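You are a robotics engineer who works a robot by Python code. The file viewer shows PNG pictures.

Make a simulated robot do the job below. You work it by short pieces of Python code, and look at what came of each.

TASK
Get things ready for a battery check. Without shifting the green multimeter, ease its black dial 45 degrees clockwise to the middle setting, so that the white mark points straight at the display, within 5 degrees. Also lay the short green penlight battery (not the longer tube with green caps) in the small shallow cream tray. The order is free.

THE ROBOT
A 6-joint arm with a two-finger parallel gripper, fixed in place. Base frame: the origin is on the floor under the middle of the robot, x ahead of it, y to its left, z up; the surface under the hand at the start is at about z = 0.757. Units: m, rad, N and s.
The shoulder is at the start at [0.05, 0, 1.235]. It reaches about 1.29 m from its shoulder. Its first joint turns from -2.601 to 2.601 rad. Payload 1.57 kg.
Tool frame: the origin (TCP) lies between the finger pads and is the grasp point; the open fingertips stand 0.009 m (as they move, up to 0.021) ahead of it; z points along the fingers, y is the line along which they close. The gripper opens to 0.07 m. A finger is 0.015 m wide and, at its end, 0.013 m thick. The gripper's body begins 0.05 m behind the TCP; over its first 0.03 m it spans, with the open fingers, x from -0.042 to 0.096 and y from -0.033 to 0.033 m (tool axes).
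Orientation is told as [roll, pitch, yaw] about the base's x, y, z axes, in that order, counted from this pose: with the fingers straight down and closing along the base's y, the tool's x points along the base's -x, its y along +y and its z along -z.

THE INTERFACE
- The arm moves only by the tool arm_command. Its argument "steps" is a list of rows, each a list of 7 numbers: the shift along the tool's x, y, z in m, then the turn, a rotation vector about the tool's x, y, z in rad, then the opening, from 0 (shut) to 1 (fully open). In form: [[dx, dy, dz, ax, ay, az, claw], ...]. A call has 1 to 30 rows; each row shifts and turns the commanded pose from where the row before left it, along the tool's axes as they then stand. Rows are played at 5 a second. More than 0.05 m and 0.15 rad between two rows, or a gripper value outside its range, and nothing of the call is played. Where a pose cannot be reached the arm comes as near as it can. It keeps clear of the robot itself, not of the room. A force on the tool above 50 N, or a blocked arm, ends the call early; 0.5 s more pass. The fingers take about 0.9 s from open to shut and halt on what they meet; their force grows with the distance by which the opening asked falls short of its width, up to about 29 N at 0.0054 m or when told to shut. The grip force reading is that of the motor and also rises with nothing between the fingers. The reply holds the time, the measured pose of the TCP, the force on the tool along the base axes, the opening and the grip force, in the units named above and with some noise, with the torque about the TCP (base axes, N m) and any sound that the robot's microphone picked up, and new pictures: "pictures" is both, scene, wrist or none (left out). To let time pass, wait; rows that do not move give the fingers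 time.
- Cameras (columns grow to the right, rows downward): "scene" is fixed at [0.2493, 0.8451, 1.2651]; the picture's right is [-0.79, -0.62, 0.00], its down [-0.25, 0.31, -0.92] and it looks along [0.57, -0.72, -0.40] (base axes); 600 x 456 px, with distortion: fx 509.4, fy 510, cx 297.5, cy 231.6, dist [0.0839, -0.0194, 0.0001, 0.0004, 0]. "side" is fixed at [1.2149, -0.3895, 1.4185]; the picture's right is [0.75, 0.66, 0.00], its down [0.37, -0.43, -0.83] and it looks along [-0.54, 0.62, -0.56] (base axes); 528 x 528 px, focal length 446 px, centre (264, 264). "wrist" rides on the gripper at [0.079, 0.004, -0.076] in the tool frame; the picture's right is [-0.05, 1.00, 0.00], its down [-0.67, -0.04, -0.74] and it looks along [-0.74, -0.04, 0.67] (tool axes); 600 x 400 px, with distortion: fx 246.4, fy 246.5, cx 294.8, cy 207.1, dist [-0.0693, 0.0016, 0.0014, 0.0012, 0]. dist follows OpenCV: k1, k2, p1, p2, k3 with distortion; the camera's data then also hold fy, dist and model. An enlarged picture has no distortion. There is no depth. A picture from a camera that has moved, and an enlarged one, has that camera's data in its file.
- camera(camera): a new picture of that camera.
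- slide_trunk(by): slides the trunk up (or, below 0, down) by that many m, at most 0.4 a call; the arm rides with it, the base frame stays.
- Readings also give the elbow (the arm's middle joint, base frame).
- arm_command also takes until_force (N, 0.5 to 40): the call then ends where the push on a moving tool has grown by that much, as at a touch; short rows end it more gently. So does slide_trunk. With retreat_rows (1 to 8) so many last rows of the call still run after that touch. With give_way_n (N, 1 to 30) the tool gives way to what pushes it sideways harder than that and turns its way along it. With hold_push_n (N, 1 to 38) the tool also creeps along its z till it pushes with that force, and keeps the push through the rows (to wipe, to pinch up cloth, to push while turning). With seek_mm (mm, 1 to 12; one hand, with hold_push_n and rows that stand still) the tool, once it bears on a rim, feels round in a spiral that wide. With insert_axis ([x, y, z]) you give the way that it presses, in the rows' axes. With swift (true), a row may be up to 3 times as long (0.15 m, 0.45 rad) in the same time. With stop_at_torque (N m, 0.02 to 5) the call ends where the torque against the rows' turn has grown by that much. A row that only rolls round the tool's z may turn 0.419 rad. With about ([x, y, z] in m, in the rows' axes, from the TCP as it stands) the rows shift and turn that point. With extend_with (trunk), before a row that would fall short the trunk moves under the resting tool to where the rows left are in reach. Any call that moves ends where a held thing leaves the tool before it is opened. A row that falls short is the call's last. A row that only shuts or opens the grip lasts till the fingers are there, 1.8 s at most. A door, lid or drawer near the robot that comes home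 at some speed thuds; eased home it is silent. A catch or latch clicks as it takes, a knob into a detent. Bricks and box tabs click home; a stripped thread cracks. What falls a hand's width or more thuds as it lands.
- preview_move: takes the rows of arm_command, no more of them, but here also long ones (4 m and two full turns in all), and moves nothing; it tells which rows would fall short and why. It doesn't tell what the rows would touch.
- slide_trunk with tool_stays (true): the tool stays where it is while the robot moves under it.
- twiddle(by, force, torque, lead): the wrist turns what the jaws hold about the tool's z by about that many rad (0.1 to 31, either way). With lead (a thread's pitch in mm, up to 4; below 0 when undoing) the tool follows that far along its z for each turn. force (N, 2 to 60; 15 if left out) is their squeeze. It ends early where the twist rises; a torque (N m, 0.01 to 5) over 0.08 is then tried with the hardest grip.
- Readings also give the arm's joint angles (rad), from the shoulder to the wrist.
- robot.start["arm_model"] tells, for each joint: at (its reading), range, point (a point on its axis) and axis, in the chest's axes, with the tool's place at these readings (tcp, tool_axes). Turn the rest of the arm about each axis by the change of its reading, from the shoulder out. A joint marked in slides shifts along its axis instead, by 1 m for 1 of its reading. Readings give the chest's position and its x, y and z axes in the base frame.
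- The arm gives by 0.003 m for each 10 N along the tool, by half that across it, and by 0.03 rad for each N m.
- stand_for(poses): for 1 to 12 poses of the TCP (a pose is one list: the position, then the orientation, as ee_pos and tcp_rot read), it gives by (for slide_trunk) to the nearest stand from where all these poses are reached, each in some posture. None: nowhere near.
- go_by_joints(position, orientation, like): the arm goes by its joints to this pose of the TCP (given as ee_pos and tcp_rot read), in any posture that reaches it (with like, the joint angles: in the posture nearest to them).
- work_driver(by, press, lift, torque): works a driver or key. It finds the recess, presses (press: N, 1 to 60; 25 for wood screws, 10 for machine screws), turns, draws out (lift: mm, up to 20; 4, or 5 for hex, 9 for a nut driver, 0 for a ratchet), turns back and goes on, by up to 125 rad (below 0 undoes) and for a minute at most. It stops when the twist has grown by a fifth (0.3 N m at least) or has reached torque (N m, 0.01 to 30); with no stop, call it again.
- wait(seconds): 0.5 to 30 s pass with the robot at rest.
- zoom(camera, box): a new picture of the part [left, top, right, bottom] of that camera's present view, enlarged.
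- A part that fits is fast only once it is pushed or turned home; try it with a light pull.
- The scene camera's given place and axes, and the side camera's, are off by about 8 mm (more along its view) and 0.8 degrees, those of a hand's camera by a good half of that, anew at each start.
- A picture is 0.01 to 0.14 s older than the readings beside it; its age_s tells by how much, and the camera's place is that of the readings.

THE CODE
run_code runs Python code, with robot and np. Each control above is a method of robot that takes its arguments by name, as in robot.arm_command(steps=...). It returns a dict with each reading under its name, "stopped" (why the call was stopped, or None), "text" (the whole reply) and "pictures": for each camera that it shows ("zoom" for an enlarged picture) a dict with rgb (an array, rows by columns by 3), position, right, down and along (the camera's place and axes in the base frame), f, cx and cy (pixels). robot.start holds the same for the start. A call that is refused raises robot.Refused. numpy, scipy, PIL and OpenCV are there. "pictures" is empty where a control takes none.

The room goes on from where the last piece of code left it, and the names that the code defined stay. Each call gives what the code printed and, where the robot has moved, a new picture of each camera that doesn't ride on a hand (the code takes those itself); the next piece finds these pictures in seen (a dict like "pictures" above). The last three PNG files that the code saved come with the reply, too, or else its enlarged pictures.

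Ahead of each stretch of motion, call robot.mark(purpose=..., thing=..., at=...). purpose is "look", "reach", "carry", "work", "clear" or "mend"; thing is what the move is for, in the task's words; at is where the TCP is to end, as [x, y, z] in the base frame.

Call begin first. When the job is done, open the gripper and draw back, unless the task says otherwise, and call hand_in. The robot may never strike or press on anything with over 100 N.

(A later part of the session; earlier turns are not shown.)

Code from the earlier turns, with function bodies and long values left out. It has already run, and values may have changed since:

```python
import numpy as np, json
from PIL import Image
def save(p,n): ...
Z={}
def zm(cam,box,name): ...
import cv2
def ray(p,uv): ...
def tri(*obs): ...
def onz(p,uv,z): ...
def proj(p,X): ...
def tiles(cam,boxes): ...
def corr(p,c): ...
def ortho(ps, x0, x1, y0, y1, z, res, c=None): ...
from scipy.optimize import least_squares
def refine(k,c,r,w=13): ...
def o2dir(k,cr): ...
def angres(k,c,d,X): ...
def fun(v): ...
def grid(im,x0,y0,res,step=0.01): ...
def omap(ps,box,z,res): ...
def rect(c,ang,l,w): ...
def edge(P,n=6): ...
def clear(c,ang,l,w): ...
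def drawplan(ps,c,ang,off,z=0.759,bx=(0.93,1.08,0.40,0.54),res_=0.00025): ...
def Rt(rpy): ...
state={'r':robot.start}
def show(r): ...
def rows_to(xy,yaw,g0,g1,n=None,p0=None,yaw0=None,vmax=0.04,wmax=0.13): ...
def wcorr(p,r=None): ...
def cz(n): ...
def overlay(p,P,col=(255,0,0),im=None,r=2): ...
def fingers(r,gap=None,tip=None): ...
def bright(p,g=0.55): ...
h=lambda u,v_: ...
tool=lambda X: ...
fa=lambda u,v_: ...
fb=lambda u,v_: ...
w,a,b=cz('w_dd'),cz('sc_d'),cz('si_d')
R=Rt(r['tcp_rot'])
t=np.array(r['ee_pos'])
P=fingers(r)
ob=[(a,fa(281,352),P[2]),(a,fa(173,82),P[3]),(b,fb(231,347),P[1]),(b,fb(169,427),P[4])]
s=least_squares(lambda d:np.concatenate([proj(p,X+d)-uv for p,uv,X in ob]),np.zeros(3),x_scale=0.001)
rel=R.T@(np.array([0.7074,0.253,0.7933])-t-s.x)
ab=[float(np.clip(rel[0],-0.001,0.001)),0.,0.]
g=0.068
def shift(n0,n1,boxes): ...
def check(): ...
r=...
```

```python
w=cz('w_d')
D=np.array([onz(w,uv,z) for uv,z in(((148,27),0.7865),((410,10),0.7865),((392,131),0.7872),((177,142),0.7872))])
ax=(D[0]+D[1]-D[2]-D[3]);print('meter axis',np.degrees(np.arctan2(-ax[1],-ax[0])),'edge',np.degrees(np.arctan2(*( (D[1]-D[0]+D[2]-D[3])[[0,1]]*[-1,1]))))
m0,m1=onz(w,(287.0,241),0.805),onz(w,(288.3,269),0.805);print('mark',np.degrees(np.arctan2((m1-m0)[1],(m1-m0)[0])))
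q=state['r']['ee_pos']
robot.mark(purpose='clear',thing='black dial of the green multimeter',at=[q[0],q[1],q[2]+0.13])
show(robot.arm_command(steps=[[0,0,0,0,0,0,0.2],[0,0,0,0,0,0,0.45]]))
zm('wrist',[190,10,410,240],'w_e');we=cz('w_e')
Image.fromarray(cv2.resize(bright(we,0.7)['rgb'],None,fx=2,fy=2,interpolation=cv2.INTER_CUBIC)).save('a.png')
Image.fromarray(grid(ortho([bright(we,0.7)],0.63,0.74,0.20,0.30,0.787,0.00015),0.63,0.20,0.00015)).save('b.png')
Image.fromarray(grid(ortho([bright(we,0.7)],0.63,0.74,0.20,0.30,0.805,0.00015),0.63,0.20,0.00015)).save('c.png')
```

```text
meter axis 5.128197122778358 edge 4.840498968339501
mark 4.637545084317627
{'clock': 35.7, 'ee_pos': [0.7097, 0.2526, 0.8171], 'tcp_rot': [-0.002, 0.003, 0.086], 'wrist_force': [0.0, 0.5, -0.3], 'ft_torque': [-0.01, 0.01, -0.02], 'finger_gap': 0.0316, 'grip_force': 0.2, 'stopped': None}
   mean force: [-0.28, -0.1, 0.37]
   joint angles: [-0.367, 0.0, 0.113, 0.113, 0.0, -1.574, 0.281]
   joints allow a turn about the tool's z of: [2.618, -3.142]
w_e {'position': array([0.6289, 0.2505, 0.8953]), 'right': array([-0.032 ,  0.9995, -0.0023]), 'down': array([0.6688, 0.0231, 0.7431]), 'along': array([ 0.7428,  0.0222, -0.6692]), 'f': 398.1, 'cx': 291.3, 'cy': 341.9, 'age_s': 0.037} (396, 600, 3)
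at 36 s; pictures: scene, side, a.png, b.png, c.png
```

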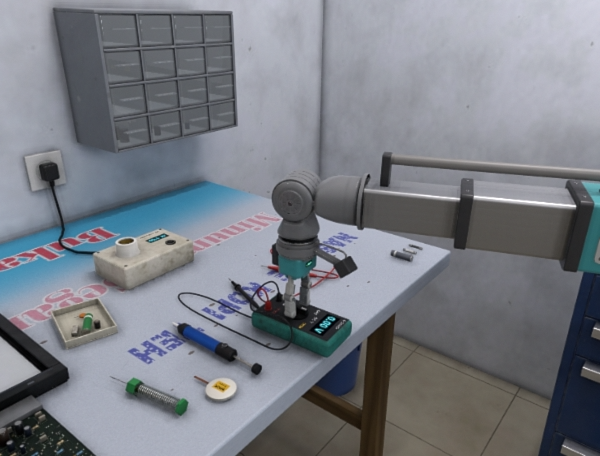

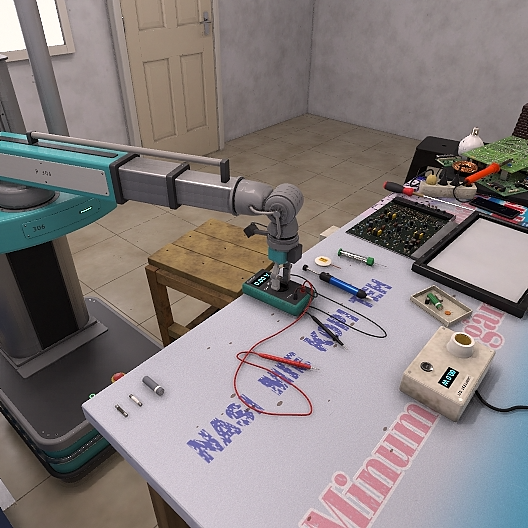

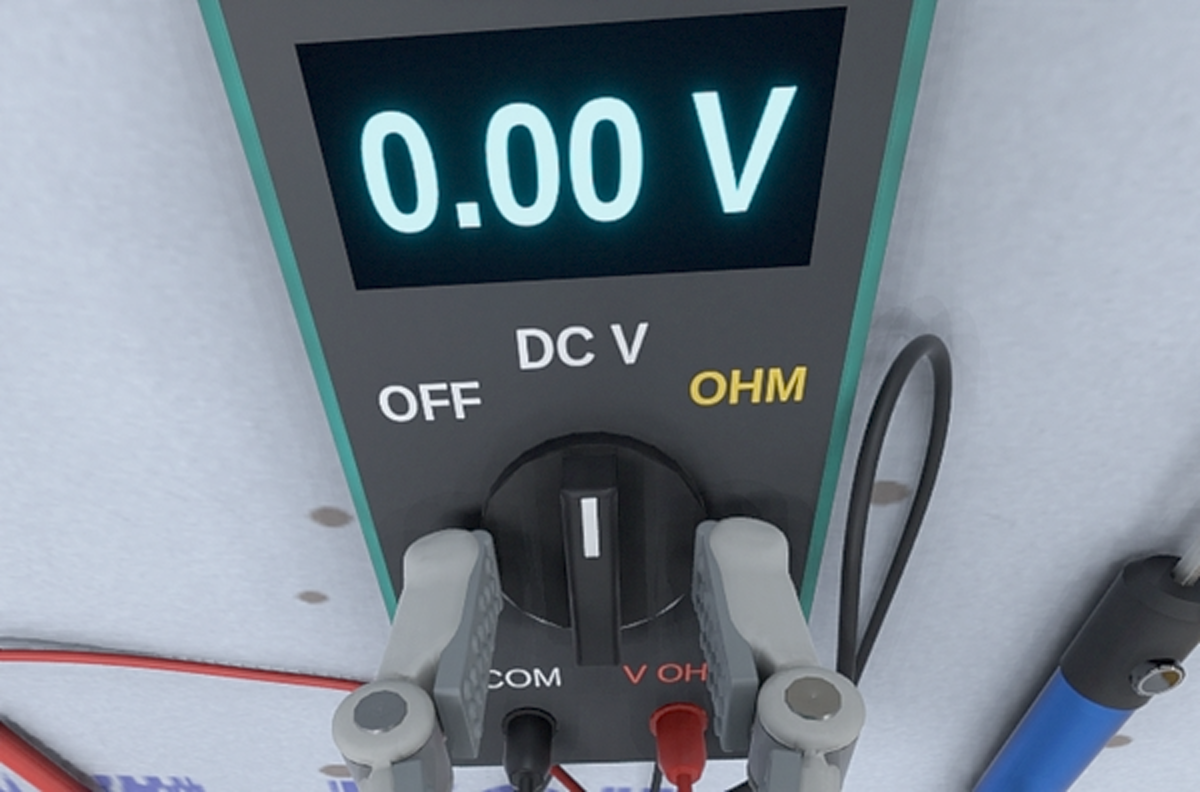

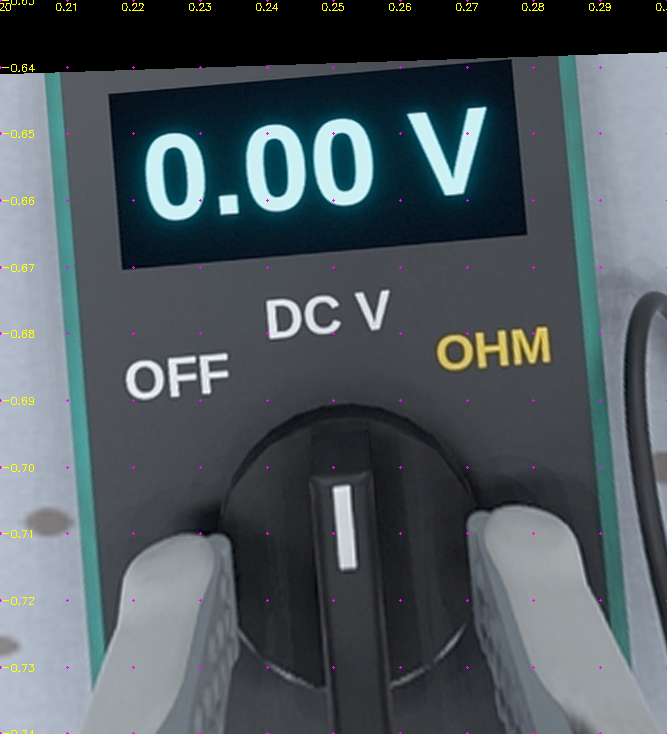

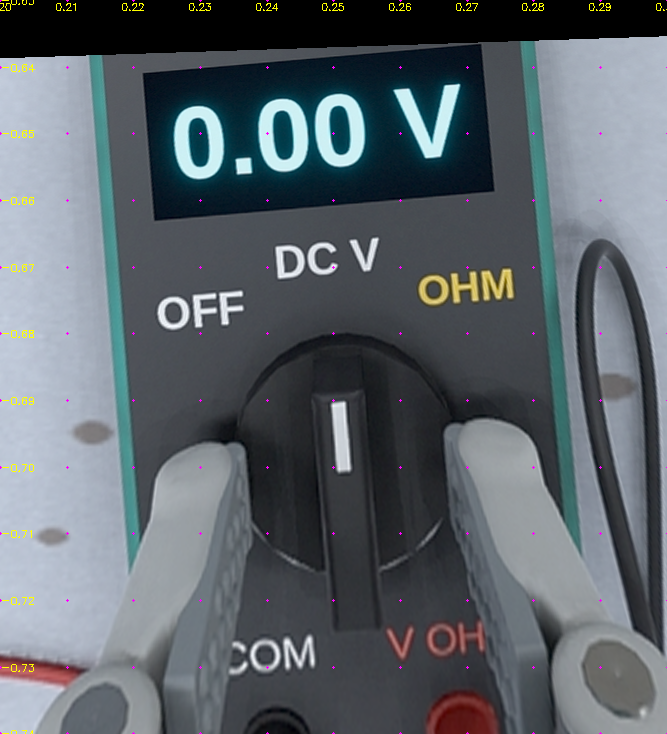

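```python
show(robot.slide_trunk(by=0.13))
check()
zm('scene',[40,285,130,360],'sc_tray2');zm('side',[400,270,485,340],'si_tray2')
import os
Image.fromarray(np.hstack([Z['sc_tray2']['rgb'],Z['si_tray2']['rgb'][:453]])).save('t.png')
save(Z['sc_now'],'sc_now.png');save(Z['si_now'],'si_now.png')
print(shift('sc_tray','sc_tray2',[(440,210,520,310),(80,130,160,210)]))
```

```text
{'clock': 37.7, 'ee_pos': [0.7089, 0.2531, 0.9488], 'tcp_rot': [-0.002, 0.003, 0.086], 'wrist_force': [0.6, 0.8, 0.6], 'ft_torque': [0.04, 0.01, 0.02], 'finger_gap': 0.0316, 'grip_force': 0.0, 'stopped': None}
   joint angles: [-0.367, 0.0, 0.113, 0.113, 0.0, -1.574, 0.279]
scene px (0.34mm) [(-1.04, -0.04, 0.85), (-0.91, -0.36, 0.993)] side px (0.38mm) [(0.69, 0.11, 0.738), (0.92, 0.29, 0.981)]
sc_tray2 {'position': array([0.2493, 0.8451, 1.2651]), 'right': array([-0.7863, -0.6179,  0.    ]), 'down': array([-0.2452,  0.312 , -0.9179]), 'along': array([ 0.5672, -0.7217, -0.3968]), 'f': 3109.5, 'cx': 1575.2, 'cy': -319.3, 'age_s': 0.094} (453, 600, 3)
si_tray2 {'position': array([ 1.2149, -0.3895,  1.4185]), 'right': array([0.7545, 0.6563, 0.    ]), 'down': array([ 0.3705, -0.4259, -0.8254]), 'along': array([-0.5418,  0.6228, -0.5645]), 'f': 2770.1, 'cx': -844.8, 'cy': 9.3, 'age_s': 0.066} (528, 528, 3)
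[(0.06, -0.03, 0.997), (0.02, -0.02, 0.999)]
at 38 s; pictures: scene, side, t.png, sc_now.png, si_now.png
```

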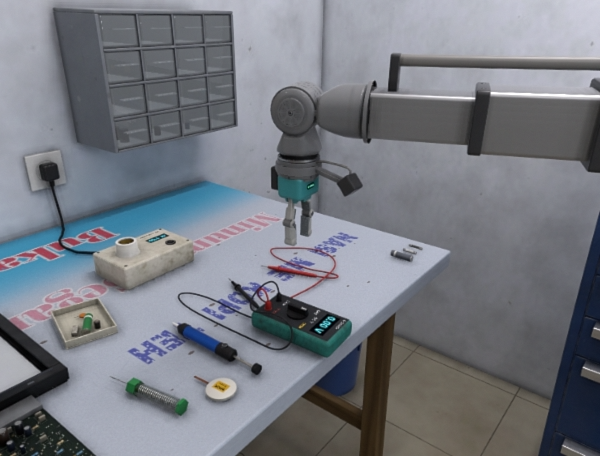

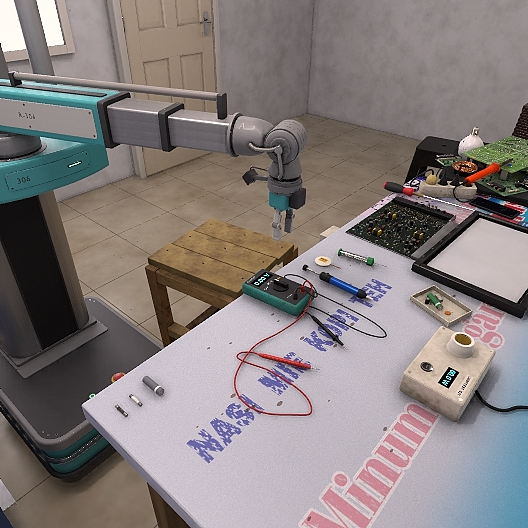

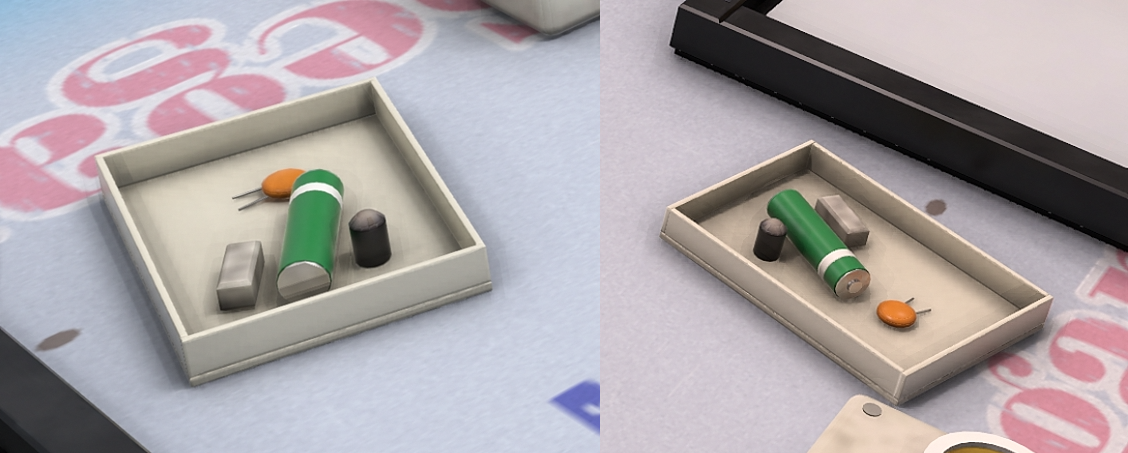

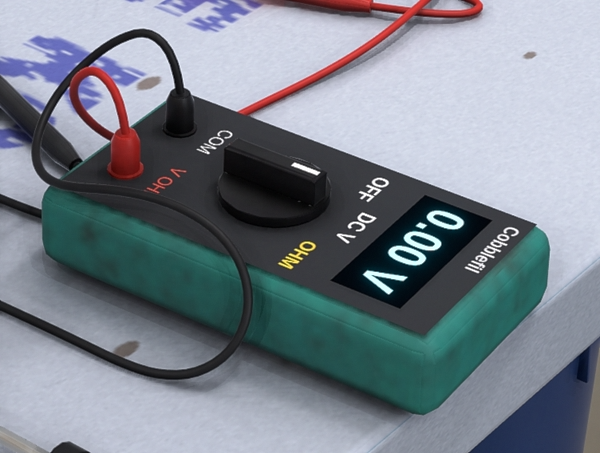

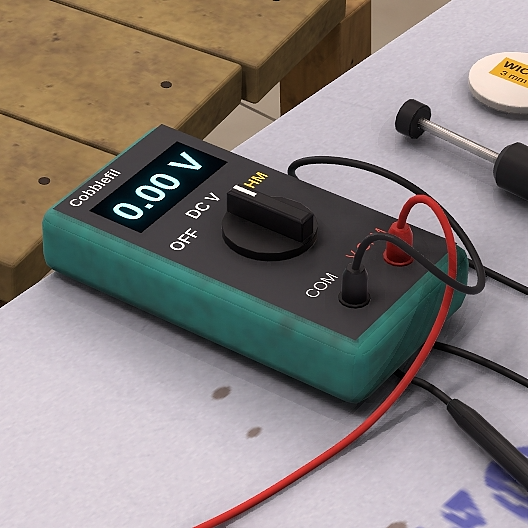

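Request:
hand_in()

```text
Handed in.
```

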